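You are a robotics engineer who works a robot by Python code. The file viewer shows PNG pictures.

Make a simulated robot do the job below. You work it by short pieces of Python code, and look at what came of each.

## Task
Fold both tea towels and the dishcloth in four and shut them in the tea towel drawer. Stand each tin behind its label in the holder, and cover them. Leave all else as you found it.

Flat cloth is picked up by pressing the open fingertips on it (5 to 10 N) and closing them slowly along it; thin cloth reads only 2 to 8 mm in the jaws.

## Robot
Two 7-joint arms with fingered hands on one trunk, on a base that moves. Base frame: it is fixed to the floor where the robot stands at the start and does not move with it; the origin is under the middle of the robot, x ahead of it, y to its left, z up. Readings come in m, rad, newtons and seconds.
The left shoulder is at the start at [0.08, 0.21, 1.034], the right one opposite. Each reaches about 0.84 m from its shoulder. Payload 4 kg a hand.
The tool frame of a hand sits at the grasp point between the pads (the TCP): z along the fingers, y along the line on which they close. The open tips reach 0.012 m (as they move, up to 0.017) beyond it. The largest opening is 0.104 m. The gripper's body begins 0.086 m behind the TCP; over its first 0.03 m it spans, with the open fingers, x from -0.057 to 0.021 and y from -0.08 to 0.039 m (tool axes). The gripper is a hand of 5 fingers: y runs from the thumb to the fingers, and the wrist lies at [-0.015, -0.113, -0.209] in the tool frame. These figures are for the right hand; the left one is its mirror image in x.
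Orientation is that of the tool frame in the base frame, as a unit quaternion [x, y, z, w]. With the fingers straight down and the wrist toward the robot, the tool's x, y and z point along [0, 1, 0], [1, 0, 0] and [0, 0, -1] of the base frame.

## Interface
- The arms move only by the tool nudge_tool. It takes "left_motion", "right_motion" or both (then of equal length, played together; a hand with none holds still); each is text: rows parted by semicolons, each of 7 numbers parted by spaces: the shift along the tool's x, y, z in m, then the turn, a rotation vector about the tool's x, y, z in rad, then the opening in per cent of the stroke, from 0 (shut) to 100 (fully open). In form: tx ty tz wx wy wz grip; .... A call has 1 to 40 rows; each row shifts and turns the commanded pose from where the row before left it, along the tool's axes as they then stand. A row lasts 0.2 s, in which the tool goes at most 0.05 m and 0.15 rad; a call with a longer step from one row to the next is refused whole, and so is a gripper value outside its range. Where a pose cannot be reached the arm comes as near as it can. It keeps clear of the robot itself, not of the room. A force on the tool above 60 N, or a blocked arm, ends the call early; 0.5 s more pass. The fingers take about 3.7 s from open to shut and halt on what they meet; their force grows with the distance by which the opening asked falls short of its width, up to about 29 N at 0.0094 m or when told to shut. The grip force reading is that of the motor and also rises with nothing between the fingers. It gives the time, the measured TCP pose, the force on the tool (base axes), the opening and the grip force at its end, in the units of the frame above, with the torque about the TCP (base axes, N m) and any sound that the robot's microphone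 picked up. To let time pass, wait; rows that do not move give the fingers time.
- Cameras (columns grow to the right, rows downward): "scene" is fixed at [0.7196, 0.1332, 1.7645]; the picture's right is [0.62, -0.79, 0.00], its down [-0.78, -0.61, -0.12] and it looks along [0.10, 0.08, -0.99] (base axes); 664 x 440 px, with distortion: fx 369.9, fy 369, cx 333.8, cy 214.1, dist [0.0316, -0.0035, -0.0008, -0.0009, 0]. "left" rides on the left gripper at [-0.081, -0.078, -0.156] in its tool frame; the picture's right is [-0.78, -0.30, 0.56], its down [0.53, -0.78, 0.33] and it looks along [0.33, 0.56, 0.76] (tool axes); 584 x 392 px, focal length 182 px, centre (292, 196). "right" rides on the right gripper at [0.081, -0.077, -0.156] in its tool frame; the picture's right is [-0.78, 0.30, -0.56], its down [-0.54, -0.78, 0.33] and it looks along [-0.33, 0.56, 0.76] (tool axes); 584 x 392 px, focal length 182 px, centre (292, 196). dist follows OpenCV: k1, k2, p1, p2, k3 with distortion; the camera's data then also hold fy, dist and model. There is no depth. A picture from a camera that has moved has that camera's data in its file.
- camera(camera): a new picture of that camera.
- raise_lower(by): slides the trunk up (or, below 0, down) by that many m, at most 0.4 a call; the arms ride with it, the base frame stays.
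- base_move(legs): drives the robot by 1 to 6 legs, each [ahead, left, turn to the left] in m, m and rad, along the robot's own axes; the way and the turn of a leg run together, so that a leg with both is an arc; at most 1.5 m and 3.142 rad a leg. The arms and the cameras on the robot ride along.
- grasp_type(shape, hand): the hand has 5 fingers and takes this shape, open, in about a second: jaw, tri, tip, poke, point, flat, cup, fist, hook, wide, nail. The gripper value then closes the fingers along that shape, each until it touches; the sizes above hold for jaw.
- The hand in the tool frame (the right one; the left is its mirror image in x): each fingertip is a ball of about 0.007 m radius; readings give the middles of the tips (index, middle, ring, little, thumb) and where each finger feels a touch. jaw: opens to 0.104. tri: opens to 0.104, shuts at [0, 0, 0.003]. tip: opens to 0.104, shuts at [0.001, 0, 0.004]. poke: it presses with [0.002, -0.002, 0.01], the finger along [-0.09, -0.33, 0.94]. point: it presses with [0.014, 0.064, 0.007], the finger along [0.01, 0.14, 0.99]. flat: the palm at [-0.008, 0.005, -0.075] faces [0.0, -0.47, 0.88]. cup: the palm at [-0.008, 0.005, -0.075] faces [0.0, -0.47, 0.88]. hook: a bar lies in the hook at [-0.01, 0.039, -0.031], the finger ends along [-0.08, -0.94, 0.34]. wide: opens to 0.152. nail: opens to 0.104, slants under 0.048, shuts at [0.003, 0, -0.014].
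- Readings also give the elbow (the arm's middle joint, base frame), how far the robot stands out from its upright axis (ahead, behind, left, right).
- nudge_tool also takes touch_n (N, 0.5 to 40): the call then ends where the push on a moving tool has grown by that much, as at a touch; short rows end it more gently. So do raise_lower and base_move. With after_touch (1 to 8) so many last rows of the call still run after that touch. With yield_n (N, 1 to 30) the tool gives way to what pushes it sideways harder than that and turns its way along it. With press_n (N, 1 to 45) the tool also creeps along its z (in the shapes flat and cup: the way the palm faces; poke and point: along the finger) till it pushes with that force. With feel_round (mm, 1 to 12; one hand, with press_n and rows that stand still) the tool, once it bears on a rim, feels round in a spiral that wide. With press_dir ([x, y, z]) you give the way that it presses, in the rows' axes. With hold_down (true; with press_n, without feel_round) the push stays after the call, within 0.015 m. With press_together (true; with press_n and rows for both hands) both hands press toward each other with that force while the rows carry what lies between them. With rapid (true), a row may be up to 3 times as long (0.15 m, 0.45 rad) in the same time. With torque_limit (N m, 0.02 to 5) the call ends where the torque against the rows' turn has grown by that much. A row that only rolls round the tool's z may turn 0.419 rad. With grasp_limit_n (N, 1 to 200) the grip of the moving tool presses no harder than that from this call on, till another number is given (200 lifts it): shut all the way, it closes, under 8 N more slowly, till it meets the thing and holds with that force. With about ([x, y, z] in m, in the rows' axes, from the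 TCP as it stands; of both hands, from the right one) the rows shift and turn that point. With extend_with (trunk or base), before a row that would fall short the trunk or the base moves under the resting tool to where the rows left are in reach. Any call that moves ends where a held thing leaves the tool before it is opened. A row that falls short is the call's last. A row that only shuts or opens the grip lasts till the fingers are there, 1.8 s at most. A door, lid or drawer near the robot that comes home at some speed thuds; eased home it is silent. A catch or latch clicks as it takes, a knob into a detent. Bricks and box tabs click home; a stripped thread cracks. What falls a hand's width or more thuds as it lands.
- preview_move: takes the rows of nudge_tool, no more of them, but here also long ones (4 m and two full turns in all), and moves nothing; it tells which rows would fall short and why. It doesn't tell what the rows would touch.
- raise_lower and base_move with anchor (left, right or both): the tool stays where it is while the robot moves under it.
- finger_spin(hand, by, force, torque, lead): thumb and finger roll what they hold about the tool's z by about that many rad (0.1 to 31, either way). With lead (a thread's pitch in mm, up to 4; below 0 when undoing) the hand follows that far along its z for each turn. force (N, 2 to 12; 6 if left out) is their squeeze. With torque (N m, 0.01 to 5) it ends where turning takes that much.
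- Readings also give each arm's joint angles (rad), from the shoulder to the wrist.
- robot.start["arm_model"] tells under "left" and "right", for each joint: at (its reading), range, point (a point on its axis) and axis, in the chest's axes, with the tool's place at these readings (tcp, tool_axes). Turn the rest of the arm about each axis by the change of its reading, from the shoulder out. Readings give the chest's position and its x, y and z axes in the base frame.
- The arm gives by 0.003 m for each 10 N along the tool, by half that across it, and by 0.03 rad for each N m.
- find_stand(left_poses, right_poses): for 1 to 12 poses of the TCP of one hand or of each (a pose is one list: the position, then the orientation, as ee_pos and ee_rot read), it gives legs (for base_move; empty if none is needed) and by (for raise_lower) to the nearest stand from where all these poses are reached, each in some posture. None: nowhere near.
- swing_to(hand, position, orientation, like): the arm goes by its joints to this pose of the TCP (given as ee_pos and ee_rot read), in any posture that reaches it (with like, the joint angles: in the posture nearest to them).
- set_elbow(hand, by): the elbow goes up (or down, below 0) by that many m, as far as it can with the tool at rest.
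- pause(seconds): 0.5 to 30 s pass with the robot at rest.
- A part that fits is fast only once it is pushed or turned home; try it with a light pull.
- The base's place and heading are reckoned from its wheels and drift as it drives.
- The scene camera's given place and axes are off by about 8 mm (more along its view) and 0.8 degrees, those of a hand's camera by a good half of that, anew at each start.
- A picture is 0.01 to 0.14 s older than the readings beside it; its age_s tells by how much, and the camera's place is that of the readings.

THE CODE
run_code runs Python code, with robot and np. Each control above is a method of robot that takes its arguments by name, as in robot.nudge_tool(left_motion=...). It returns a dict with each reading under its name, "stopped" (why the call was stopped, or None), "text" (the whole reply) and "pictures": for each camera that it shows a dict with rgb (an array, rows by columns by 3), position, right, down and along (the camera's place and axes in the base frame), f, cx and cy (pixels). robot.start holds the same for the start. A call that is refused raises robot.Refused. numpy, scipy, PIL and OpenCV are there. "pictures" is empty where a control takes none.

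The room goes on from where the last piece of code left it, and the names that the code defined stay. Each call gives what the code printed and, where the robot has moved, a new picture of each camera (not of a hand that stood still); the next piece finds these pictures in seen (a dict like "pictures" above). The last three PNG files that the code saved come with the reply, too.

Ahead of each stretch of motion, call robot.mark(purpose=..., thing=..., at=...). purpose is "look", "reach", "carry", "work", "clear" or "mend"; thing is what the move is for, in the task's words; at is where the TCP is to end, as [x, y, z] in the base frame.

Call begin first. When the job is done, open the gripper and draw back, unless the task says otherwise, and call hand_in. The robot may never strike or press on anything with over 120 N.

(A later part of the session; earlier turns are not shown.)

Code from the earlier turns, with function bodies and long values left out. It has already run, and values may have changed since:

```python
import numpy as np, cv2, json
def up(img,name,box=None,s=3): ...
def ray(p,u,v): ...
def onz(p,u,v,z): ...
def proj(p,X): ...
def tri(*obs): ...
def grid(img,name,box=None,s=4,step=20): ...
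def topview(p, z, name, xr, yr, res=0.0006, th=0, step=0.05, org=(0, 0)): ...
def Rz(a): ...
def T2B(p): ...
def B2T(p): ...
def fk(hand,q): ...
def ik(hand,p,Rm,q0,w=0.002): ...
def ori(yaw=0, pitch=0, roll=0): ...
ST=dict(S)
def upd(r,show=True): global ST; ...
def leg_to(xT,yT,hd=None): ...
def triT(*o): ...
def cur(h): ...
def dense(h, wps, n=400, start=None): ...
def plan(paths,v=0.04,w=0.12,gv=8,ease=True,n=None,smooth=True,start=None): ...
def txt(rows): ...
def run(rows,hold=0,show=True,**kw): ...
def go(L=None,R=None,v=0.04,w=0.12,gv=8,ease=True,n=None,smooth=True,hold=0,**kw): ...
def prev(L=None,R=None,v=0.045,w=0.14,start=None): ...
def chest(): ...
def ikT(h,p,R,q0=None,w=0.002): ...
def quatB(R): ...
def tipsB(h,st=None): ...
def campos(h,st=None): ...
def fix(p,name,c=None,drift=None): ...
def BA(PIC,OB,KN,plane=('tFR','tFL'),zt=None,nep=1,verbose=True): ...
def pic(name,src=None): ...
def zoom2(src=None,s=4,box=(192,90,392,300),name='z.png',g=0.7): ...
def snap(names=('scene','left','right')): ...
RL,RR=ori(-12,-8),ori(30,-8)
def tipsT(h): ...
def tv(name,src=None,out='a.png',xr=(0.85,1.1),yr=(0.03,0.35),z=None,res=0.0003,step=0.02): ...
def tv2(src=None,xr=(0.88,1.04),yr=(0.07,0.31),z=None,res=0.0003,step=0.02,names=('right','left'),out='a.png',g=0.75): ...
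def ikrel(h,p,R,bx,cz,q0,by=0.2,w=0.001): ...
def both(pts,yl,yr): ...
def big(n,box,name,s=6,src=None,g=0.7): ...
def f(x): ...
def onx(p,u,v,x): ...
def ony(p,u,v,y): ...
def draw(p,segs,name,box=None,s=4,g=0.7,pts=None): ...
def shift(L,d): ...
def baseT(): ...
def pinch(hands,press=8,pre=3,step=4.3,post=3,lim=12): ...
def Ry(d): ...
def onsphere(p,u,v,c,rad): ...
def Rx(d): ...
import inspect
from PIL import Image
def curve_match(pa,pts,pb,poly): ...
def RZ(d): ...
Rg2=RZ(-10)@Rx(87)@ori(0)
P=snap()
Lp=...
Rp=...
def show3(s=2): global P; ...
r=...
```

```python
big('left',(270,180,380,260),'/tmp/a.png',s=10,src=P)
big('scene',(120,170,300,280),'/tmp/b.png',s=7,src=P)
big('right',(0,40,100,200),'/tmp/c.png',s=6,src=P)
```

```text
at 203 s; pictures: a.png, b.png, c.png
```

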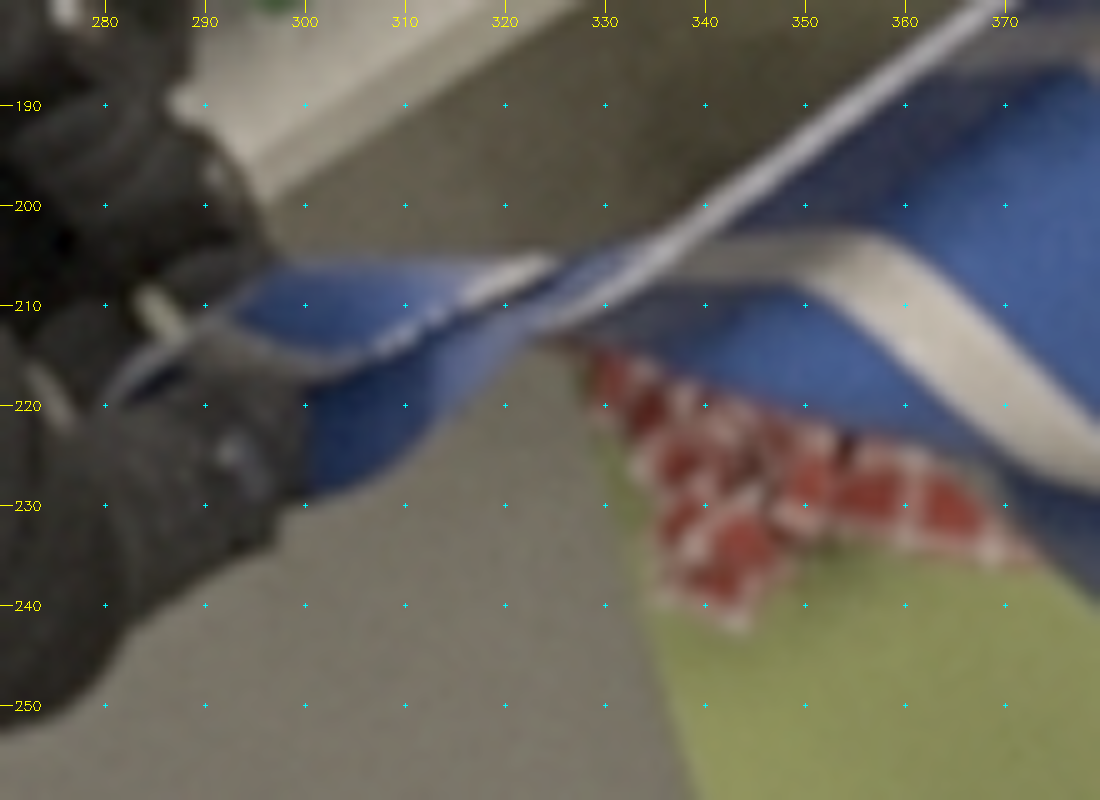

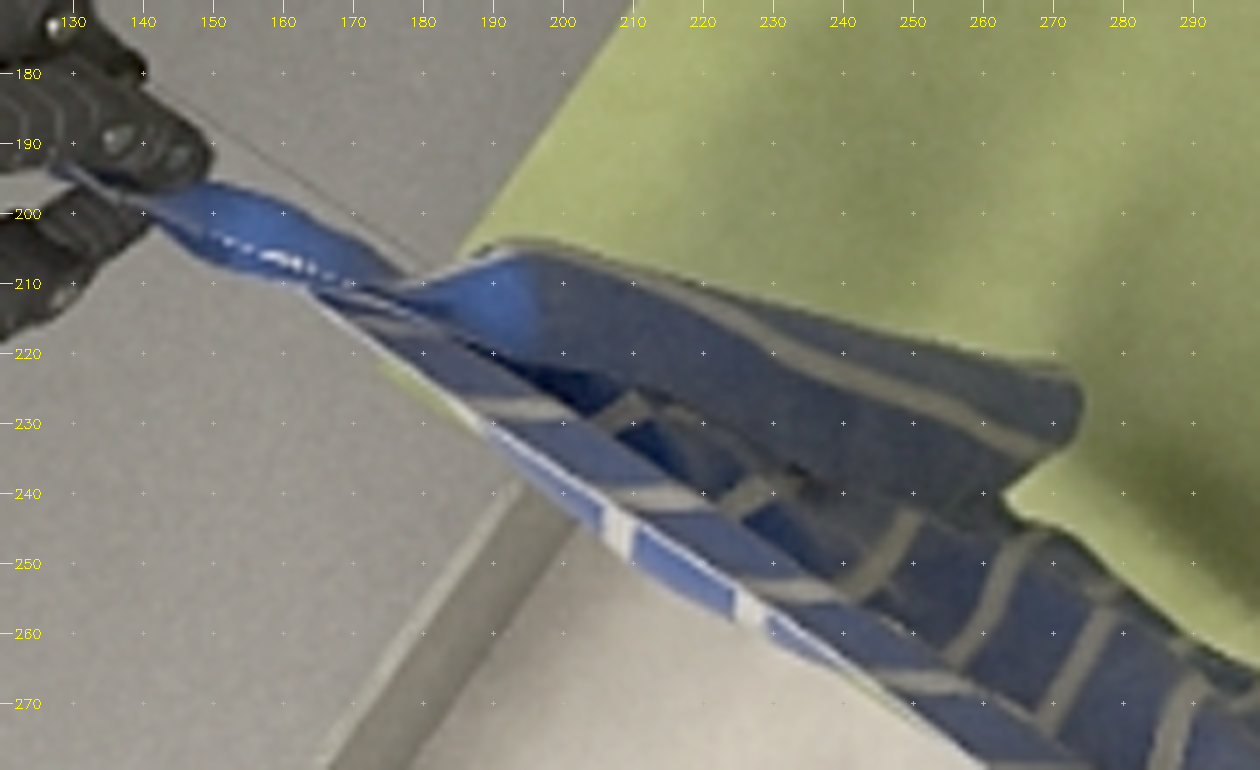

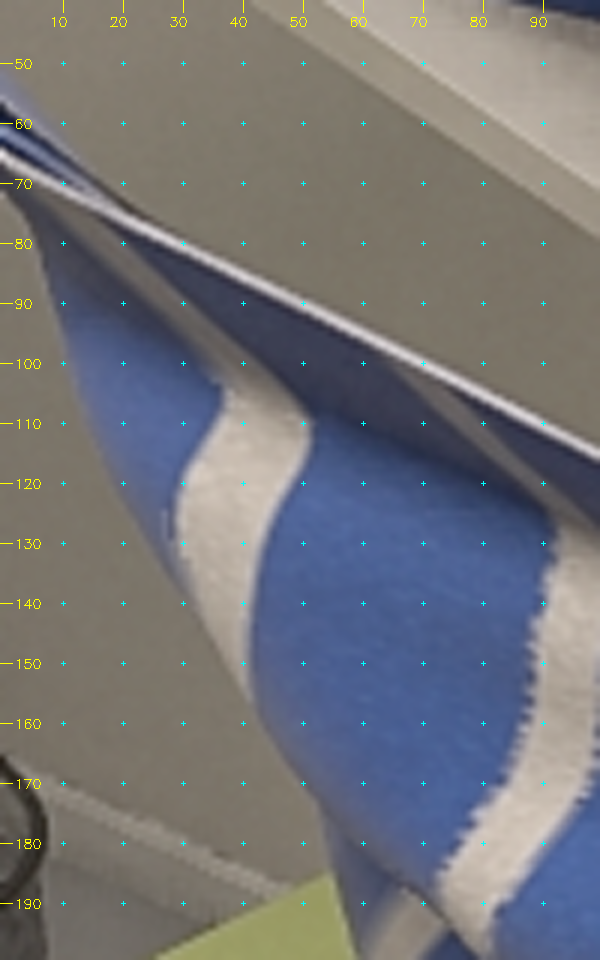

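```python
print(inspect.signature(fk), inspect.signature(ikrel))
pR,RR=cur('right')
q0=np.array(ST['right_joint angles'])
res=ikT('right',pR,RR,q0=np.array([0.61,0.99,-0.89,2.35,0.4,-1.96,0.78]))
print(res)
print([ (j['range']) for j in robot.start['arm_model']['right']['joints']] if 'joints' in robot.start['arm_model']['right'] else robot.start['arm_model']['right'].keys())
print(fk('right',q0))
print(ST['chest position'],ST['right_elbow'])
```

```text
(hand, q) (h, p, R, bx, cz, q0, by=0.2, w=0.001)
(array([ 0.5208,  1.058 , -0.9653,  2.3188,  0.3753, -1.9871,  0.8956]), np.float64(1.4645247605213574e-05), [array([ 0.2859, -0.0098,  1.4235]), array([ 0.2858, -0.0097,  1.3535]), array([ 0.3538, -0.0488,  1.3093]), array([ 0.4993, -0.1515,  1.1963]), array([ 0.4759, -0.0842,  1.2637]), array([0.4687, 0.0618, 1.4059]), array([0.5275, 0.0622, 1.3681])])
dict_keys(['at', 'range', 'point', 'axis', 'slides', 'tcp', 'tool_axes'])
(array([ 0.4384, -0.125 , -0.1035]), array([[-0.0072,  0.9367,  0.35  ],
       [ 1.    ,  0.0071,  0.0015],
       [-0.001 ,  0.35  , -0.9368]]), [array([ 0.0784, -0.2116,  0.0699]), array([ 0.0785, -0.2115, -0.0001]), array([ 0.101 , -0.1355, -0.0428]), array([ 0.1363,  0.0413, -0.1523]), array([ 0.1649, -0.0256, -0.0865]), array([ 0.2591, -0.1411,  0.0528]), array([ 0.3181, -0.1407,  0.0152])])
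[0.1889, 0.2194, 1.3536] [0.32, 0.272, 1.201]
at 203 s; pictures: none, as the robot has not moved
```

```python
print(robot.start['arm_model']['right']['range'])
q1=res[0]
p0=fk('right',q0)[0]
for t in np.linspace(0,1,9):
    p,R_,js=fk('right',q0+(q1-q0)*t); print(round(t,2),np.round(p-p0,3),np.round(js[3],3),np.round(R_[:,2],2))
q=q0.copy()
for t in np.linspace(0,1,11):
    q,e,js=ikT('right',pR,RR,q0=q0+(q1-q0)*t); print(np.round(q,2),round(e,4),np.round(js[3],3))
```

```text
[[-1.8675, 1.8675], [-1.15192, 2.16421], [-2.56563, 2.56563], [0.03491, 2.56563], [-2.86234, 2.86234], [-2.00713, 2.00713], [-3.00197, 3.00197]]
0.0 [0. 0. 0.] [ 0.136  0.041 -0.152] [ 0.35  0.   -0.94]
0.12 [-0.031  0.038 -0.077] [ 0.086  0.    -0.213] [ 0.19  0.04 -0.98]
0.25 [-0.064  0.042 -0.139] [ 0.053 -0.063 -0.26 ] [ 0.06  0.02 -1.  ]
0.38 [-0.086  0.02  -0.179] [ 0.043 -0.138 -0.29 ] [-0.03 -0.03 -1.  ]
0.5 [-0.088 -0.012 -0.193] [ 0.059 -0.216 -0.3  ] [-0.06 -0.09 -0.99]
0.62 [-0.07  -0.039 -0.179] [ 0.1   -0.284 -0.291] [-0.02 -0.13 -0.99]
0.75 [-0.04  -0.05  -0.139] [ 0.16  -0.333 -0.263] [ 0.07 -0.13 -0.99]
0.88 [-0.011 -0.036 -0.077] [ 0.228 -0.357 -0.217] [ 0.2  -0.09 -0.98]
1.0 [ 0.002  0.001 -0.001] [ 0.292 -0.353 -0.157] [ 0.35  0.   -0.94]
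[ 1.85 -1.09 -2.15  2.32 -0.85 -1.53 -0.62] 0.0 [0.341 0.246 1.206]
[ 1.85 -1.09 -2.15  2.32 -0.85 -1.53 -0.62] 0.0 [0.341 0.246 1.205]
[ 1.85 -1.09 -2.15  2.32 -0.85 -1.53 -0.62] 0.0 [0.341 0.246 1.205]
[ 1.85 -1.09 -2.15  2.32 -0.85 -1.53 -0.61] 0.0001 [0.341 0.246 1.205]
[ 1.85 -1.09 -2.15  2.32 -0.85 -1.53 -0.61] 0.0001 [0.341 0.246 1.205]
[ 0.52  1.06 -0.96  2.32  0.37 -1.99  0.89] 0.0001 [ 0.499 -0.151  1.196]
[-0.43  0.67  0.06  2.32 -0.37 -1.99  0.02] 0.0004 [0.441 0.063 1.106]
[ 0.52  1.06 -0.96  2.32  0.37 -1.99  0.89] 0.0001 [ 0.499 -0.151  1.196]
[ 0.52  1.06 -0.96  2.32  0.37 -1.99  0.89] 0.0001 [ 0.499 -0.151  1.196]
[ 0.52  1.06 -0.97  2.32  0.38 -1.99  0.9 ] 0.0 [ 0.499 -0.151  1.196]
[ 0.52  1.06 -0.97  2.32  0.38 -1.99  0.9 ] 0.0 [ 0.499 -0.152  1.196]
at 203 s; pictures: none, as the robot has not moved
```

```python
from scipy.spatial.transform import Rotation as Rot
RNG=np.array(robot.start['arm_model']['right']['range'])
def jac(h,q):
    p,R_,_=fk(h,q); J=np.zeros((6,7))
    for i in range(7):
        d=np.zeros(7); d[i]=1e-5
        p2,R2,_=fk(h,q+d); J[:3,i]=(p2-p)/1e-5; J[3:,i]=Rot.from_matrix(R2@R_.T).as_rotvec()/1e-5
    return J
def track(h,q,p,R_,it=8):
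    for _ in range(it):
        p1,R1,_j=fk(h,q); e=np.r_[p-p1,Rot.from_matrix(R_@R1.T).as_rotvec()]
        J=jac(h,q); dq=J.T@np.linalg.solve(J@J.T+1e-6*np.eye(6),e)
        n=np.abs(dq).max()
        if n>0.2: dq*=0.2/n
        q=q+dq
    return q
def selfmotion(h,q,sgn,n=80,st=0.08):
    p,R_,_=fk(h,q); out=[]; last=None
    for i in range(n):
        v=np.linalg.svd(jac(h,q))[2][-1]
        if last is None:
            e0=fk(h,q)[2][3]; e1=fk(h,q+v*0.01)[2][3]
            if (e1[1]-e0[1])*sgn<0: v=-v
        elif v@last<0: v=-v
        last=v; q=track(h,q+v*st,p,R_,2)
        out.append((q.copy(),fk(h,q)[2][3]))
    return out
pc,Rc,_=fk('right',q0)
for d in [(0,0,0),(0.11,0,0),(0.11,0,-0.11),(0.11,-0.1,-0.11),(0.2,0,-0.2),(0.11,0,-0.3),(0.2,0,-0.45)]:
    q=q0.copy()
    for t in np.linspace(0,1,8): q=track('right',q,pc+np.array(d)*t,Rc,3)
    o=selfmotion('right',q,-1)
    print(d)
    for qq,e in o[::10]: print('   ',np.round(qq,2),np.round(e,2),'' if np.all((qq>RNG[:,0])&(qq<RNG[:,1])) else 'X')
```

```text
(0, 0, 0)
    [ 1.89 -1.04 -2.2   2.33 -0.82 -1.59 -0.58] [ 0.14  0.03 -0.16] X
    [ 2.28 -0.76 -2.62  2.33 -0.6  -1.86 -0.26] [ 0.2  -0.06 -0.23] X
    [ 2.75 -0.67 -3.12  2.33 -0.35 -2.    0.04] [ 0.24 -0.14 -0.25] X
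    [ 3.2  -0.74 -3.6   2.33 -0.07 -2.07  0.37] [ 0.27 -0.23 -0.23] X
    [ 3.58 -0.96 -4.    2.33  0.27 -2.03  0.77] [ 0.29 -0.33 -0.18] X
    [ 3.83 -1.34 -4.3   2.33  0.62 -1.84  1.19] [ 0.29 -0.41 -0.08] X
    [ 3.98 -1.82 -4.53  2.33  0.88 -1.49  1.56] [ 0.26 -0.44  0.07] X
    [ 4.03 -2.35 -4.74  2.33  1.01 -1.06  1.89] [ 0.2  -0.39  0.21] X
(0.11, 0, 0)
    [ 2.13 -1.12 -2.16  1.95 -0.7  -1.41 -0.54] [ 0.21  0.02 -0.14] X
    [ 2.48 -0.85 -2.63  1.95 -0.45 -1.63 -0.21] [ 0.24 -0.07 -0.21] X
    [ 2.91 -0.77 -3.15  1.95 -0.19 -1.73  0.1 ] [ 0.27 -0.17 -0.23] X
    [ 3.34 -0.86 -3.67  1.95  0.08 -1.75  0.42] [ 0.29 -0.26 -0.21] X
    [ 3.67 -1.12 -4.12  1.95  0.39 -1.66  0.8 ] [ 0.3  -0.36 -0.14] X
    [ 3.86 -1.54 -4.48  1.95  0.69 -1.42  1.18] [ 0.29 -0.42 -0.02] X
    [ 3.89 -2.02 -4.81  1.95  0.91 -1.07  1.54] [ 0.26 -0.41  0.13] X
    [ 3.73 -2.44 -5.22  1.95  1.01 -0.7   1.87] [ 0.22 -0.33  0.24] X
(0.11, 0, -0.11)
    [ 1.99 -0.81 -1.91  1.95 -0.45 -1.16 -0.46] [ 0.15 -0.01 -0.21] X
    [ 2.32 -0.51 -2.43  1.95 -0.32 -1.3  -0.11] [ 0.16 -0.11 -0.27] X
    [ 2.79 -0.41 -3.01  1.95 -0.22 -1.36  0.12] [ 0.17 -0.17 -0.28] X
    [ 3.28 -0.44 -3.6   1.95 -0.12 -1.39  0.32] [ 0.19 -0.24 -0.28] X
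    [ 3.7  -0.64 -4.15  1.95  0.03 -1.41  0.62] [ 0.21 -0.32 -0.25] X
    [ 3.89 -1.05 -4.58  1.95  0.24 -1.35  1.05] [ 0.25 -0.4  -0.15] X
    [ 3.87 -1.53 -4.92  1.95  0.43 -1.19  1.53] [ 0.29 -0.43 -0.01] X
    [ 3.7  -1.97 -5.27  1.95  0.53 -0.96  2.  ] [ 0.3  -0.37  0.13] X
(0.11, -0.1, -0.11)
    [ 2.28 -0.86 -1.84  1.97 -0.22 -1.32 -0.79] [ 0.21 -0.03 -0.2 ] X
    [ 2.58 -0.52 -2.33  1.97 -0.05 -1.37 -0.4 ] [ 0.19 -0.13 -0.27] X
    [ 3.05 -0.4  -2.91  1.97  0.06 -1.37 -0.16] [ 0.18 -0.2  -0.28] X
    [ 3.54 -0.41 -3.49  1.97  0.15 -1.35  0.04] [ 0.17 -0.26 -0.28] X
    [ 3.99 -0.57 -4.06  1.97  0.25 -1.3   0.3 ] [ 0.17 -0.34 -0.26] X
    [ 4.23 -0.95 -4.52  1.97  0.39 -1.17  0.72] [ 0.17 -0.43 -0.18] X
    [ 4.24 -1.43 -4.85  1.97  0.47 -0.96  1.22] [ 0.2  -0.49 -0.04] X
    [ 4.11 -1.86 -5.17  1.97  0.42 -0.76  1.76] [ 0.22 -0.46  0.09] X
(0.2, 0, -0.2)
    [ 2.21 -0.78 -1.92  1.49 -0.35 -0.82 -0.46] [ 0.19 -0.03 -0.22] X
    [ 2.5  -0.54 -2.49  1.49 -0.27 -0.91 -0.08] [ 0.18 -0.12 -0.27] X
    [ 2.93 -0.46 -3.1   1.49 -0.19 -0.96  0.18] [ 0.19 -0.19 -0.28] X
    [ 3.36 -0.52 -3.71  1.49 -0.1  -0.99  0.43] [ 0.21 -0.25 -0.27] X
    [ 3.68 -0.74 -4.29  1.49  0.03 -1.    0.78] [ 0.24 -0.33 -0.23] X
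    [ 3.77 -1.12 -4.77  1.49  0.2  -0.96  1.24] [ 0.29 -0.39 -0.13] X
    [ 3.65 -1.52 -5.2   1.49  0.33 -0.85  1.75] [ 0.33 -0.37 -0.01] X
    [ 3.4  -1.81 -5.65  1.49  0.39 -0.71  2.26] [ 0.35 -0.3   0.09] X
(0.11, 0, -0.3)
    [ 1.7  -0.41 -1.56  1.61 -0.19 -0.62 -0.27] [ 0.07 -0.09 -0.27] 
    [ 1.94 -0.14 -2.06  1.61 -0.28 -0.68  0.17] [ 0.07 -0.17 -0.3 ] X
    [ 2.45 -0.08 -2.65  1.61 -0.29 -0.7   0.3 ] [ 0.08 -0.2  -0.3 ] X
    [ 3.   -0.08 -3.24  1.61 -0.3  -0.72  0.36] [ 0.08 -0.21 -0.3 ] X
    [ 3.54 -0.1  -3.82  1.61 -0.31 -0.73  0.43] [ 0.09 -0.23 -0.3 ] X
    [ 4.01 -0.2  -4.42  1.61 -0.31 -0.77  0.61] [ 0.1  -0.27 -0.3 ] X
    [ 4.08 -0.58 -4.86  1.61 -0.28 -0.88  1.1 ] [ 0.16 -0.36 -0.25] X
    [ 3.9  -1.01 -5.17  1.61 -0.17 -0.99  1.65] [ 0.25 -0.4  -0.15] X
(0.2, 0, -0.45)
    [ 2.58 -0.53 -2.22  0.66  0.08 -0.06 -0.59] [ 0.19 -0.12 -0.27] X
    [ 2.64 -0.5  -2.39  0.66 -0.4  -0.07  0.02] [ 0.19 -0.14 -0.27] X
    [ 2.75 -0.46 -2.68  0.66 -0.81 -0.11  0.62] [ 0.18 -0.16 -0.28] X
    [ 3.01 -0.44 -3.24  0.66 -0.95 -0.2   1.09] [ 0.19 -0.2  -0.28] X
    [ 3.28 -0.5  -3.89  0.66 -0.87 -0.31  1.43] [ 0.21 -0.24 -0.27] X
    [ 3.44 -0.65 -4.53  0.66 -0.68 -0.43  1.77] [ 0.24 -0.28 -0.24] X
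    [ 3.4  -0.86 -5.13  0.66 -0.4  -0.54  2.15] [ 0.3  -0.29 -0.19] X
    [ 3.23 -1.03 -5.69  0.66 -0.08 -0.6   2.56] [ 0.34 -0.25 -0.14] X
at 203 s; pictures: none, as the robot has not moved
```

```python
for d in [(-0.01,0,-0.16),(-0.03,0,-0.15),(-0.02,0,-0.13)]:
    q=q0.copy()
    for t in np.linspace(0,1,8): q=track('right',q,pc+np.array(d)*t,Rc,3)
    o=selfmotion('right',q,-1,n=50,st=0.07)
    print(d)
    for qq,e in o[::5]: print('   ',np.round(qq,2),np.round(e,2),'' if np.all((qq>RNG[:,0])&(qq<RNG[:,1])) else 'X')
print(leg_to(0.065,0.199,-0.3))
```

```text
(-0.01, 0, -0.16)
    [ 1.12 -0.51 -1.25  2.28 -0.36 -1.06 -0.2 ] [-0.   -0.08 -0.26] 
    [ 0.95 -0.32 -1.18  2.28 -0.37 -1.13  0.01] [ 0.   -0.14 -0.28] 
    [ 0.72 -0.2  -1.02  2.28 -0.36 -1.18  0.15] [ 0.01 -0.18 -0.29] 
    [ 0.46 -0.14 -0.8   2.28 -0.35 -1.2   0.22] [ 0.02 -0.2  -0.3 ] 
    [ 0.2  -0.12 -0.56  2.28 -0.35 -1.21  0.26] [ 0.03 -0.21 -0.3 ] 
    [-0.05 -0.1  -0.32  2.28 -0.35 -1.23  0.29] [ 0.03 -0.22 -0.3 ] 
    [-0.3  -0.1  -0.08  2.28 -0.34 -1.23  0.32] [ 0.03 -0.23 -0.3 ] 
    [-0.56 -0.1   0.16  2.28 -0.34 -1.24  0.34] [ 0.04 -0.23 -0.3 ] 
    [-0.81 -0.11  0.4   2.28 -0.34 -1.25  0.37] [ 0.04 -0.24 -0.3 ] 
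    [-1.06 -0.12  0.63  2.28 -0.33 -1.26  0.4 ] [ 0.04 -0.25 -0.3 ] 
(-0.03, 0, -0.15)
    [ 1.01 -0.53 -1.18  2.36 -0.39 -1.08 -0.18] [-0.02 -0.09 -0.26] 
    [ 0.82 -0.35 -1.09  2.36 -0.4  -1.15  0.02] [-0.01 -0.14 -0.28] 
    [ 0.58 -0.24 -0.92  2.36 -0.4  -1.2   0.15] [ 0.   -0.18 -0.29] 
    [ 0.33 -0.19 -0.7   2.36 -0.39 -1.23  0.23] [ 0.01 -0.2  -0.29] 
    [ 0.07 -0.16 -0.47  2.36 -0.39 -1.25  0.28] [ 0.01 -0.22 -0.29] 
    [-0.19 -0.14 -0.24  2.36 -0.38 -1.27  0.32] [ 0.02 -0.23 -0.29] 
    [-0.44 -0.14  0.    2.36 -0.38 -1.28  0.35] [ 0.02 -0.24 -0.29] 
    [-0.69 -0.14  0.24  2.36 -0.37 -1.29  0.39] [ 0.03 -0.25 -0.29] 
    [-0.95 -0.16  0.48  2.36 -0.36 -1.31  0.43] [ 0.03 -0.26 -0.29] 
    [-1.2  -0.19  0.71  2.36 -0.36 -1.33  0.48] [ 0.04 -0.27 -0.29] 
(-0.02, 0, -0.13)
    [ 1.23 -0.52 -1.41  2.36 -0.42 -1.18 -0.22] [ 0.01 -0.07 -0.26] 
    [ 1.14 -0.29 -1.42  2.36 -0.4  -1.28  0.01] [ 0.02 -0.14 -0.29] 
    [ 0.95 -0.11 -1.32  2.36 -0.37 -1.35  0.19] [ 0.04 -0.19 -0.3 ] 
    [ 0.7  -0.06 -1.1   2.36 -0.36 -1.37  0.24] [ 0.05 -0.21 -0.3 ] 
    [ 0.45 -0.04 -0.85  2.36 -0.35 -1.37  0.26] [ 0.05 -0.21 -0.3 ] 
    [ 0.2  -0.03 -0.61  2.36 -0.35 -1.38  0.28] [ 0.05 -0.22 -0.3 ] 
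    [-0.05 -0.03 -0.36  2.36 -0.35 -1.38  0.28] [ 0.05 -0.22 -0.3 ] 
    [-0.3  -0.03 -0.12  2.36 -0.35 -1.38  0.29] [ 0.05 -0.22 -0.3 ] 
    [-0.54 -0.03  0.13  2.36 -0.35 -1.39  0.3 ] [ 0.05 -0.22 -0.3 ] 
    [-0.79 -0.03  0.38  2.36 -0.34 -1.39  0.3 ] [ 0.05 -0.23 -0.3 ] 
[-0.1356108976734879, -0.027258956164321453, -0.383]
at 203 s; pictures: none, as the robot has not moved
```

```python
robot.mark(purpose='mend',thing='blue tea towel: hang it free to undo the twisted corner',at=list(map(float,T2B(np.array([0.485,0.10,1.12])))))
lg=leg_to(0.065,0.199,np.radians(-0.3)); print(lg)
r=upd(robot.base_move(legs=[[float(x) for x in lg]]))
print(baseT())
r=go(L=[((0.487,0.33,1.12),ori(0,20),0)],R=[((0.487,0.10,1.12),ori(0,20),0)],v=0.03)
qa=np.array(ST['right_joint angles'])
pt=np.array([0.51,0.125,1.235]); Rt=ori(0,20)
qb,e,js=ikT('right',pt,Rt,q0=np.array([0.5,0.8,-0.9,2.3,0.3,-1.9,0.8])); print(qb,e,js[3])
ch=B2T(np.array(ST['chest position']))
for t in np.linspace(0,1,7):
    p,R_,js=fk('right',qa+(qb-qa)*t); print(round(t,2),np.round(p+ch,3),np.round(np.linalg.norm(p+ch-cur('left')[0]),3),np.round(js[3],3),np.round(R_[:,2],2))
```

```text
[-0.13734543725438703, -0.007008378994144799, -0.08823598775598299]
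t 205.1 stopped None
  left T [0.5212 0.3137 1.2485] F [-1.2 -0.8  0.4] gap 0.0058 gf 11.8 elb [0.37 0.54 1.18] q [ 0.61  0.99 -0.89  2.35  0.4  -1.96  0.78]
  right T [0.4956 0.0383 1.2489] F [0.2 2.7 1.1] gap 0.0061 gf 11.8 elb [0.21 0.23 1.2 ] q [ 1.86 -1.07 -2.16  2.33 -0.84 -1.55 -0.61]
(array([0.0641, 0.1991]), np.float64(-5.2374706774864))
t 207.9 stopped None
  left T [0.4871 0.3278 1.1203] F [-0.1  0.8 -0.2] gap 0.0058 gf 11.7 elb [0.2  0.55 1.1 ] q [ 1.35  0.52 -1.87  2.43 -0.2  -1.52  0.79]
  right T [0.4885 0.1    1.1198] F [-0.3  0.8  1.3] gap 0.0061 gf 11.9 elb [0.07 0.14 1.1 ] q [ 1.24 -0.59 -1.59  2.26 -0.56 -1.15 -0.16]
  >> ["left joints allow a turn about the tool's z of: [4.887, -0.698]", "right joints allow a turn about the tool's z of: [0.175, -0.873]"]
[ 0.1953  0.997  -0.9803  2.176   0.1635 -1.9829  0.9033] 1.250923442630038e-05 [ 0.3592 -0.1018  1.1811]
0.0 [0.495 0.138 1.121] 0.19 [ 0.007 -0.061 -0.25 ] [ 0.35  0.03 -0.94]
0.17 [0.474 0.136 1.081] 0.196 [ 0.015 -0.136 -0.284] [ 0.24  0.02 -0.97]
0.33 [0.47  0.122 1.065] 0.214 [ 0.05  -0.207 -0.299] [ 0.18 -0.02 -0.98]
0.5 [0.481 0.11  1.075] 0.222 [ 0.108 -0.262 -0.295] [ 0.17 -0.05 -0.98]
0.67 [0.5   0.112 1.11 ] 0.216 [ 0.18  -0.294 -0.271] [ 0.2  -0.07 -0.98]
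0.83 [0.515 0.131 1.165] 0.203 [ 0.253 -0.298 -0.229] [ 0.26 -0.04 -0.96]
1.0 [0.515 0.166 1.236] 0.201 [ 0.317 -0.275 -0.172] [ 0.34  0.03 -0.94]
at 208 s; pictures: scene, right, left
```

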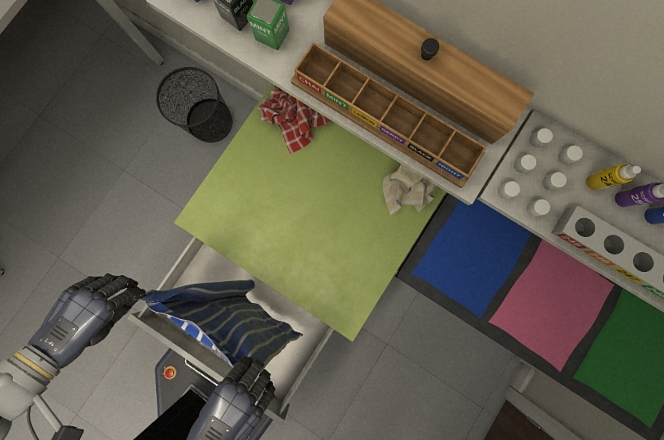

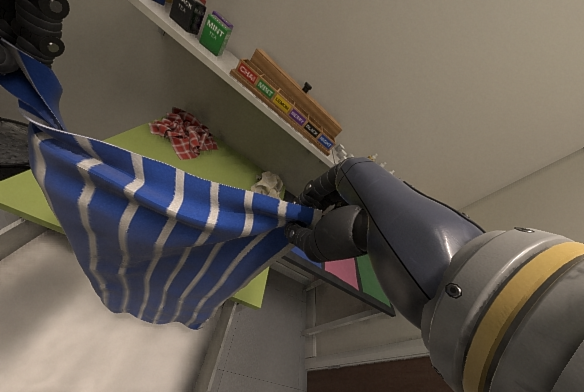

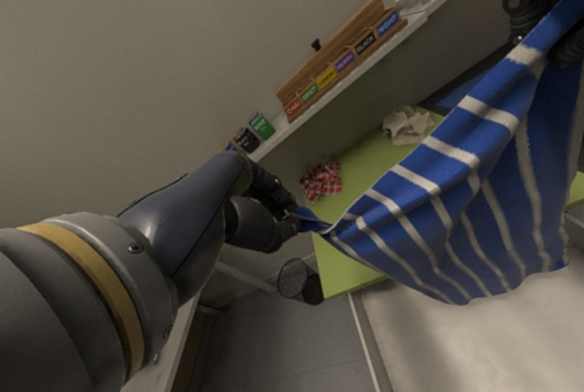

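```python
pt=np.array([0.505,0.11,1.225]); Rt=ori(0,20)
qb,e,js=ikT('right',pt,Rt,q0=np.array([0.7,0.8,-1.1,2.3,0.3,-1.9,0.8])); print(qb,e)
r=upd(robot.swing_to(hand='right',position=[float(x) for x in T2B(pt)],orientation=[float(x) for x in quatB(Rt)],like=[float(x) for x in qb]))
RL=RZ(10)@Rx(-80)@ori(0)
r=prev(L=[((0.50,0.29,1.06),Rx(-40)@ori(0,10),0),((0.505,0.225,0.995),RL,0)])
```

```text
[ 0.3105  1.0031 -1.0651  2.2239  0.2136 -1.9422  0.9511] 1.4491395894530607e-05
Traceback (most recent call last):
  File "code92", line 3, in <module>
    r=upd(robot.swing_to(hand='right',position=[float(x) for x in T2B(pt)],orientation=[float(x) for x in quatB(Rt)],like=[float(x) for x in qb]))
          ~~~~~~~~~~~~~~^^^^^^^^^^^^^^^^^^^^^^^^^^^^^^^^^^^^^^^^^^^^^^^^^^^^^^^^^^^^^^^^^^^^^^^^^^^^^^^^^^^^^^^^^^^^^^^^^^^^^^^^^^^^^^^^^^^^^^^^^
Refused: it found no way there; nothing moved
at 211 s; pictures: scene
```

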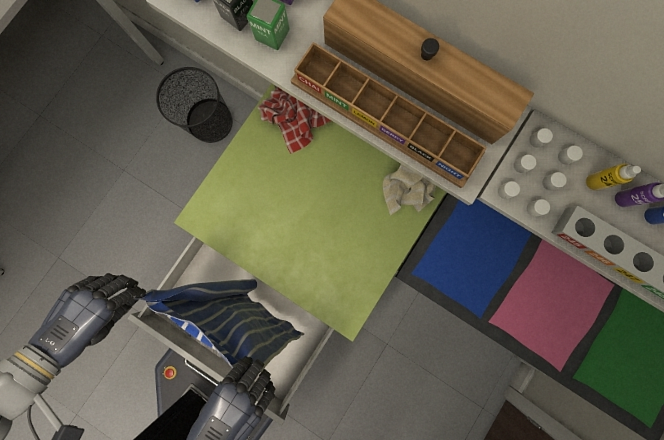

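```python
def relT(p):  # chest-frame point -> T
    ax=np.array(ST['chest axes']); c=np.array(ST['chest position'])
    return B2T(c+np.array(p)@ax) if ax.shape==(3,3) else None
print(ST['chest axes'])
qa=np.array(ST['right_joint angles'])
print(relT(fk('right',qa)[0]),cur('right')[0])
for pt,qs in [((0.50,0.075,1.12),[0.9,0.4,-1.3,2.25,-0.1,-1.5,0.7]),((0.50,0.075,1.16),[0.9,0.5,-1.3,2.25,-0.1,-1.6,0.7]),((0.50,0.075,1.09),[0.9,0.4,-1.3,2.25,-0.1,-1.5,0.7])]:
    qb,e,js=ikT('right',np.array(pt),Rt,q0=np.array(qs)); print(pt,np.round(qb,2),e)
    for t in np.linspace(0,1,5):
        p,R_,js=fk('right',qa+(qb-qa)*t); print('   ',round(t,2),np.round(relT(p),3),np.round(np.linalg.norm(relT(p)-cur('left')[0]),3),np.round(js[3],3))
```

```text
[[1.0, -0.0029, -0.0014], [0.0029, 1.0, -0.0008], [0.0014, 0.0008, 1.0]]
[0.487  0.099  1.1206] [0.4885 0.1    1.1198]
(0.5, 0.075, 1.12) [ 0.79  0.42 -1.43  2.25 -0.18 -1.5   0.65] 4.364382302961033e-06
    0.0 [0.487 0.099 1.121] 0.229 [ 0.007 -0.061 -0.25 ]
    0.25 [0.479 0.097 1.101] 0.232 [ 0.019 -0.13  -0.283]
    0.5 [0.479 0.089 1.093] 0.24 [ 0.048 -0.199 -0.299]
    0.75 [0.487 0.08  1.1  ] 0.249 [ 0.093 -0.261 -0.296]
    1.0 [0.5   0.075 1.12 ] 0.253 [ 0.148 -0.309 -0.276]
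(0.5, 0.075, 1.16) [ 0.6   0.62 -1.25  2.29 -0.03 -1.68  0.74] 1.680420464966333e-05
    0.0 [0.487 0.099 1.121] 0.229 [ 0.007 -0.061 -0.25 ]
    0.25 [0.472 0.093 1.093] 0.237 [ 0.021 -0.145 -0.288]
    0.5 [0.472 0.078 1.091] 0.252 [ 0.065 -0.225 -0.3  ]
    0.75 [0.484 0.07  1.114] 0.258 [ 0.131 -0.288 -0.286]
    1.0 [0.5   0.075 1.16 ] 0.256 [ 0.208 -0.323 -0.247]
(0.5, 0.075, 1.09) [ 1.01  0.4  -1.68  2.21 -0.23 -1.37  0.71] 3.3582921200551026e-05
    0.0 [0.487 0.099 1.121] 0.229 [ 0.007 -0.061 -0.25 ]
    0.25 [0.489 0.101 1.11 ] 0.227 [ 0.023 -0.127 -0.283]
    0.5 [0.491 0.098 1.101] 0.231 [ 0.049 -0.195 -0.299]
    0.75 [0.494 0.089 1.093] 0.24 [ 0.084 -0.262 -0.296]
    1.0 [0.5   0.075 1.09 ] 0.255 [ 0.125 -0.322 -0.276]
at 211 s; pictures: none, as the robot has not moved
```

```python
pt=np.array([0.50,0.075,1.16])
qb,e,js=ikT('right',pt,Rt,q0=np.array([0.9,0.5,-1.3,2.25,-0.1,-1.6,0.7]))
r=upd(robot.swing_to(hand='right',position=[float(x) for x in T2B(pt)],orientation=[float(x) for x in quatB(Rt)],like=[float(x) for x in qb]))
RL=RZ(10)@Rx(-80)@ori(0)
Lp=[((0.50,0.285,1.06),Rx(-40)@ori(0,10),0),((0.51,0.215,0.995),RL,0)]
Rp=[((0.505,0.085,1.195),ori(0,20),0),((0.51,0.095,1.225),ori(0,20),0)]
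r=prev(L=Lp,R=Rp)
```

```text
Traceback (most recent call last):
  File "code94", line 3, in <module>
    r=upd(robot.swing_to(hand='right',position=[float(x) for x in T2B(pt)],orientation=[float(x) for x in quatB(Rt)],like=[float(x) for x in qb]))
          ~~~~~~~~~~~~~~^^^^^^^^^^^^^^^^^^^^^^^^^^^^^^^^^^^^^^^^^^^^^^^^^^^^^^^^^^^^^^^^^^^^^^^^^^^^^^^^^^^^^^^^^^^^^^^^^^^^^^^^^^^^^^^^^^^^^^^^^
Refused: it found no way there; nothing moved
at 211 s; pictures: scene
```

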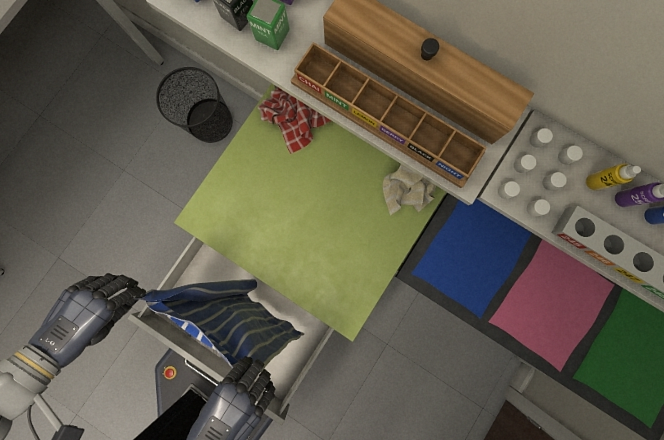

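```python
r=upd(robot.set_elbow(hand='right',by=-0.06)); print(r['text'][:300])
```

```text
t 211.9 stopped None
  left T [0.4876 0.3276 1.1199] F [-0.3  0.9 -0.4] gap 0.0058 gf 11.9 elb [0.19 0.55 1.1 ] q [ 1.35  0.52 -1.88  2.43 -0.2  -1.52  0.79]
  right T [0.4885 0.0992 1.1197] F [2.3 2.7 1.4] gap 0.0061 gf 11.6 elb [0.11 0.03 1.06] q [ 1.48 -0.19 -2.    2.26 -0.48 -1.35  0.21]
t: 211.9
left_ee_pos: [0.4568, 0.3694, 1.1199]
left_ee_rot: [0.665, 0.726, 0.128, 0.119]
left_wrist_force: [-0.4, 0.9, -0.4]
left_torque: [-0.17, 0.0, -0.11]
left_finger_gap: 0.0058
left_finger_force: 11.9
left_shape: jaw
left_fingertips: [[-0.0062, 0.0094, 0.003], [0.0117, 0.0079, 0.0017], [0.028,
at 212 s; pictures: scene
```

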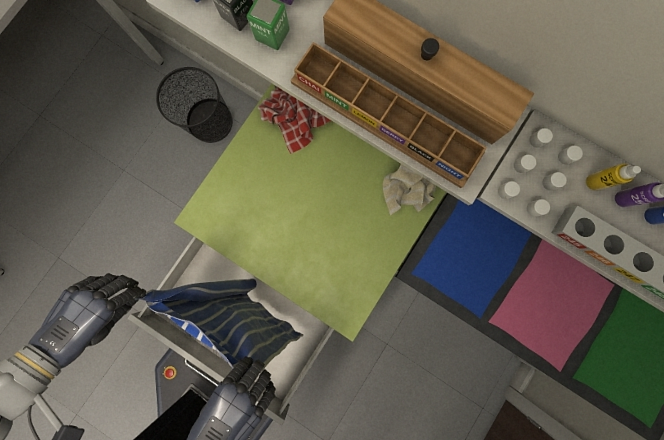

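```python
ok=False
for pt,qs in [((0.505,0.085,1.19),[0.7,0.7,-1.3,2.25,0.0,-1.8,0.8]),((0.50,0.075,1.16),[0.9,0.5,-1.3,2.25,-0.1,-1.6,0.7]),((0.50,0.065,1.12),[0.9,0.5,-1.5,2.25,-0.1,-1.5,0.7])]:
    pt=np.array(pt)
    qb,e,js=ikT('right',pt,Rt,q0=np.array(qs))
    try:
        r=upd(robot.swing_to(hand='right',position=[float(x) for x in T2B(pt)],orientation=[float(x) for x in quatB(Rt)],like=[float(x) for x in qb])); ok=True; break
    except robot.Refused as ex: print(pt,ex)
RL=RZ(10)@Rx(-80)@ori(0)
Lp=[((0.50,0.285,1.06),Rx(-40)@ori(0,10),0),((0.51,0.215,0.995),RL,0)]
Rp=[((0.505,0.09,1.205),ori(0,20),0),((0.51,0.095,1.225),ori(0,20),0)]
if ok: r=prev(L=Lp,R=Rp)
```

```text
t 217.6 stopped None
  left T [0.4876 0.3278 1.12  ] F [0.7 0.5 1.1] gap 0.0058 gf 11.8 elb [0.19 0.55 1.1 ] q [ 1.35  0.52 -1.88  2.44 -0.2  -1.52  0.79]
  right T [0.5052 0.0851 1.19  ] F [-1.2  1.5 -1.5] gap 0.0061 gf 11.6 elb [ 0.29 -0.14  1.14] q [ 0.47  0.78 -1.13  2.28  0.08 -1.8   0.81]
every row is in reach
left fingertips at the last pose, as now bent (base frame): [[0.499, 0.258, 1.0], [0.497, 0.261, 0.983], [0.493, 0.266, 0.967], [0.49, 0.281, 0.954], [0.486, 0.258, 0.994]]
right fingertips at the last pose, as now bent (base frame): [[0.509, 0.146, 1.226], [0.509, 0.129, 1.226], [0.507, 0.112, 1.227], [0.507, 0.097, 1.239], [0.497, 0.14, 1.223]]
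at 218 s; pictures: scene, right
```

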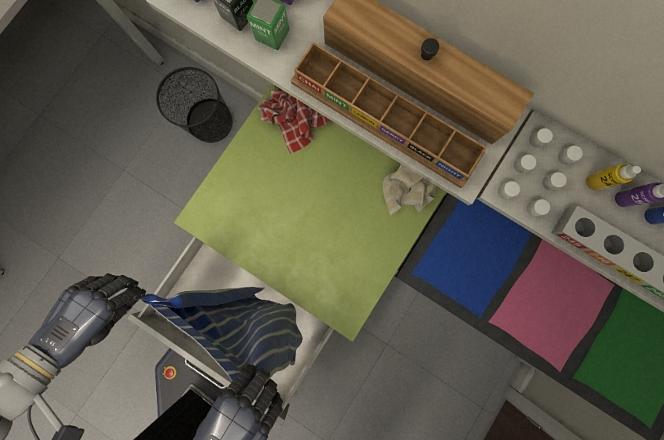

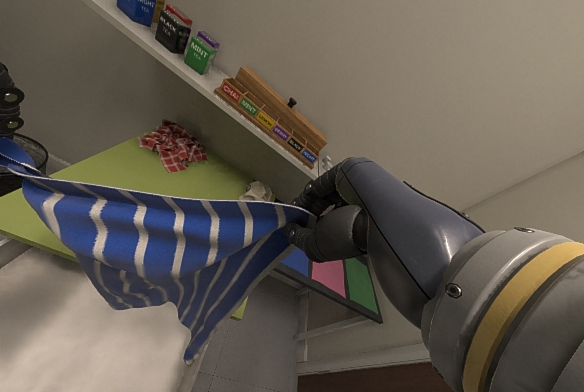

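```python
robot.mark(purpose='mend',thing='blue tea towel: let the twisted corner unwind',at=list(map(float,T2B(np.array([0.49,0.27,0.995])))))
r=go(L=Lp,R=Rp,v=0.03,w=0.11)
r=go(L=[((0.51,0.218,0.995),RL,25),((0.505,0.27,0.995),RL,42)],v=0.02,gv=8,hold=3)
show3()
```

```text
t 222.0 stopped None
  left T [0.5095 0.2151 0.9944] F [ 1.2  1.2 -0.3] gap 0.0058 gf 11.6 elb [0.17 0.6  1.13] q [ 1.59  0.68 -2.38  1.61  0.61  0.3   1.36]
  right T [0.51   0.0951 1.225 ] F [ 0.   1.6 -1.9] gap 0.0061 gf 12.0 elb [ 0.33 -0.13  1.16] q [ 0.33  0.92 -0.99  2.24  0.18 -1.92  0.83]
  >> ["left joints allow a turn about the tool's z of: [6.283, -3.316]", "right joints allow a turn about the tool's z of: [0.175, -4.363]"]
t 224.5 stopped None
  left T [0.5052 0.271  0.9947] F [-0.   1.1  1.3] gap 0.0421 gf 0.0 elb [0.17 0.64 1.17] q [ 1.58  0.86 -2.42  1.6   0.63  0.45  1.47]
  right T [0.5103 0.0953 1.2253] F [-0.1  1.1 -0.8] gap 0.0061 gf 12.3 elb [ 0.33 -0.13  1.16] q [ 0.33  0.92 -0.99  2.24  0.18 -1.92  0.83]
  >> ["left joints allow a turn about the tool's z of: [6.283, -3.665]"]
at 226 s; pictures: scene, right, left, scene.png, left.png, right.png
```

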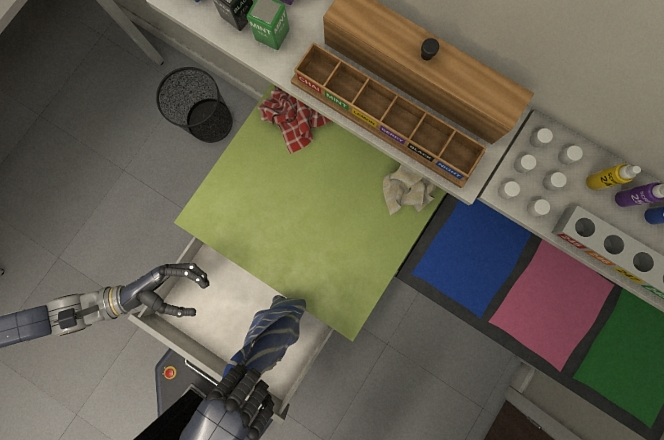

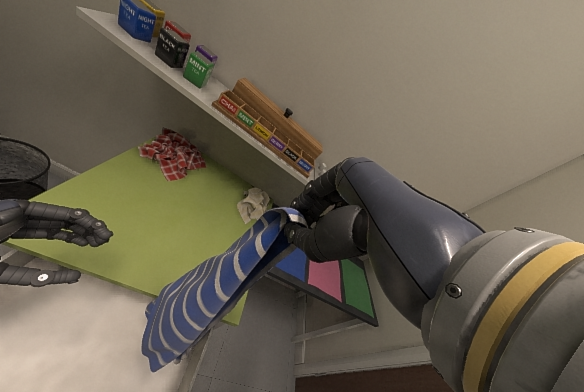

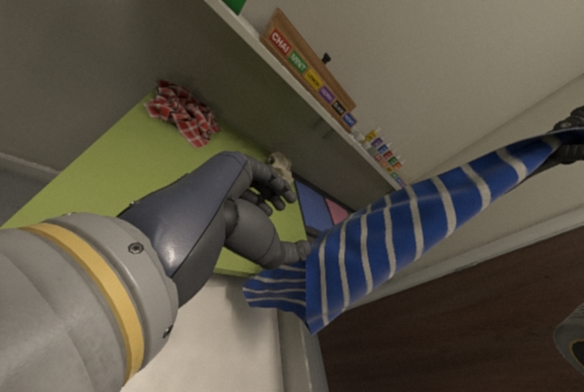

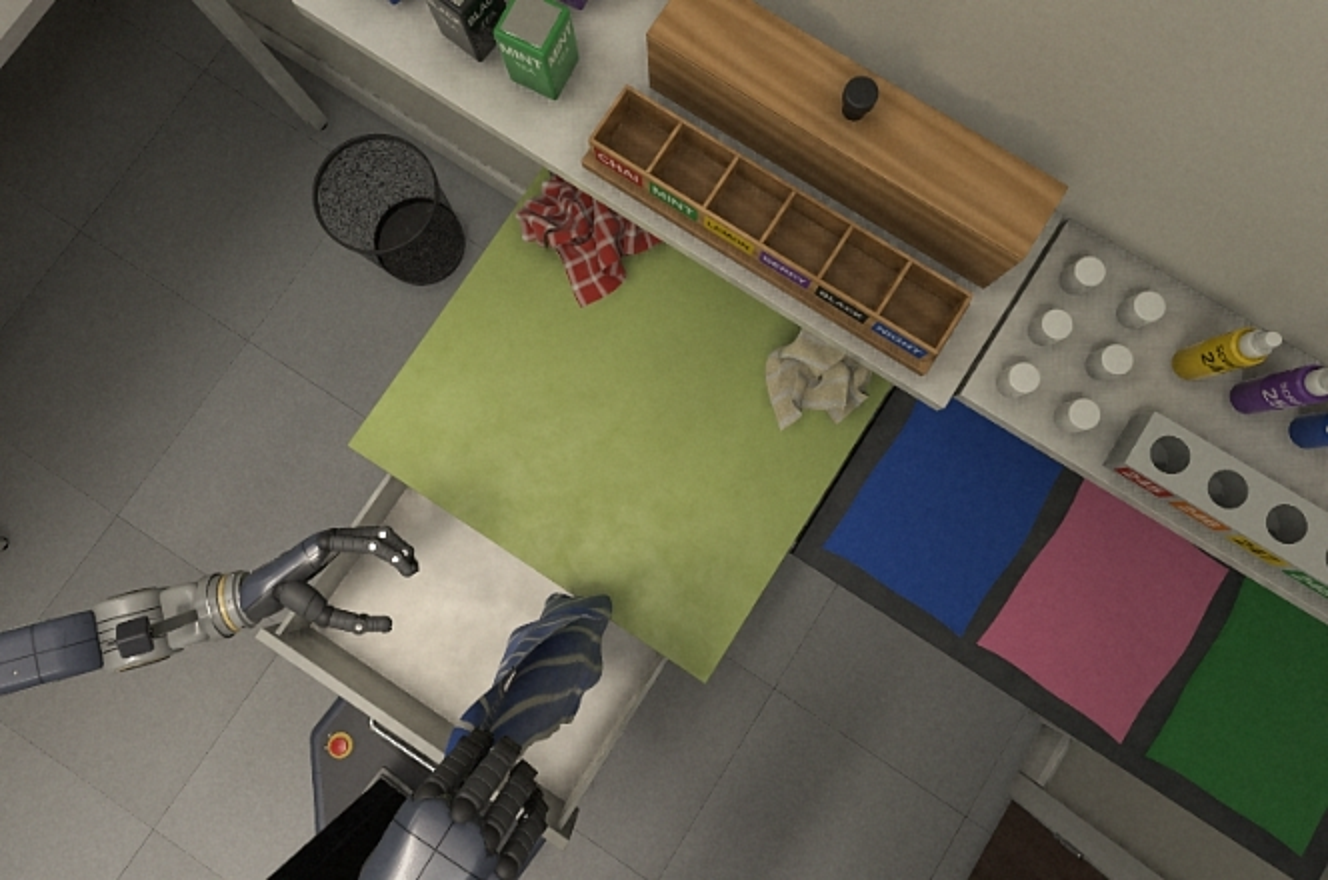

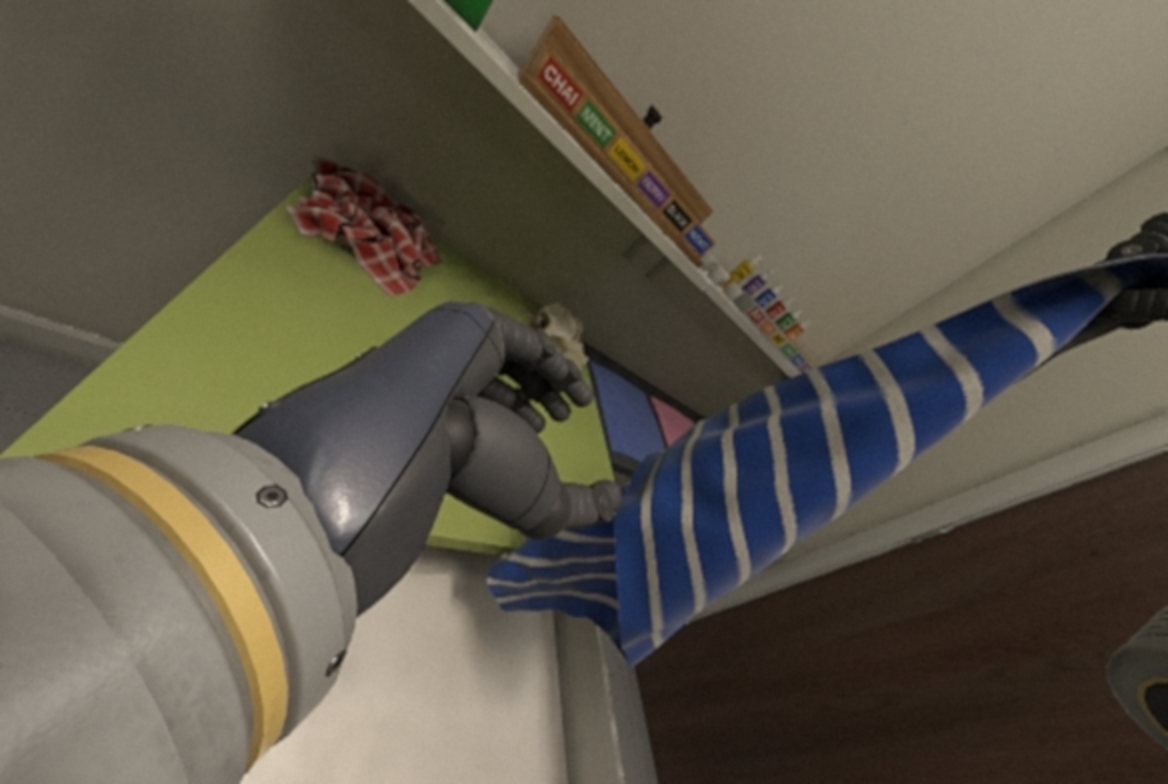

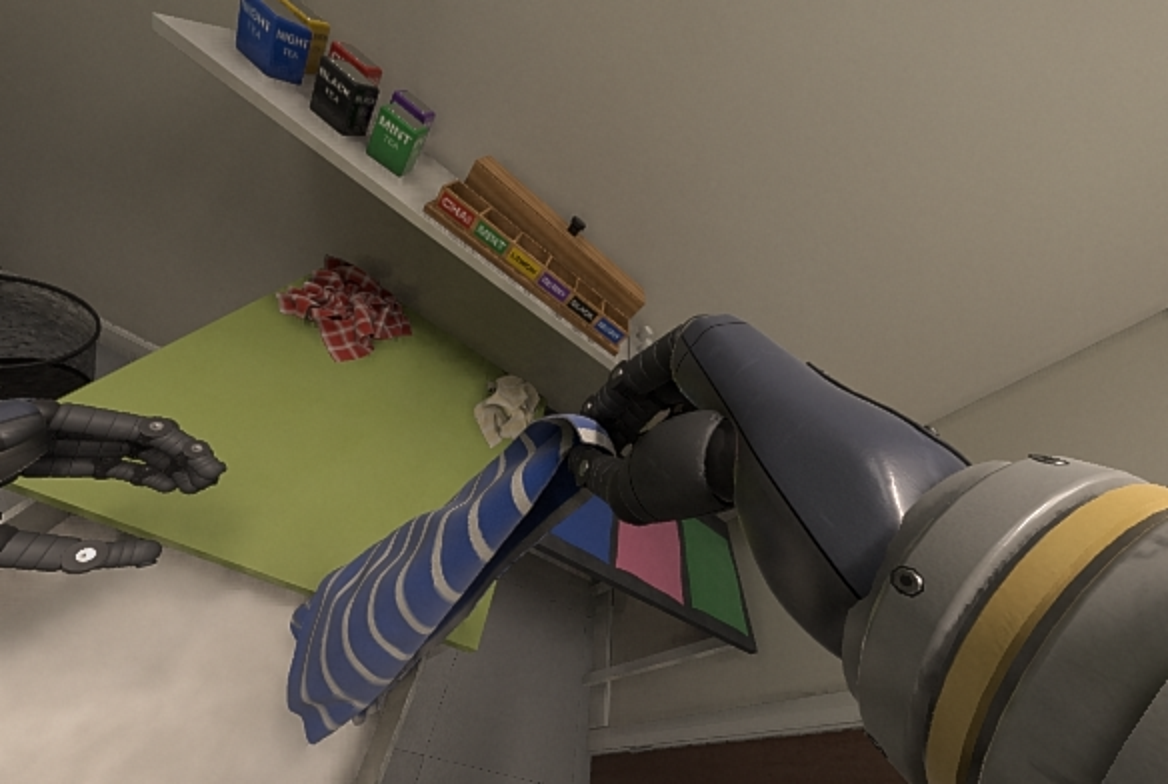

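```python
big('left',(280,240,400,350),'/tmp/a.png',s=8,src=P)
big('right',(130,280,240,385),'/tmp/b.png',s=8,src=P)
big('scene',(200,280,330,420),'/tmp/c.png',s=6,src=P)
```

```text
at 226 s; pictures: a.png, b.png, c.png
```

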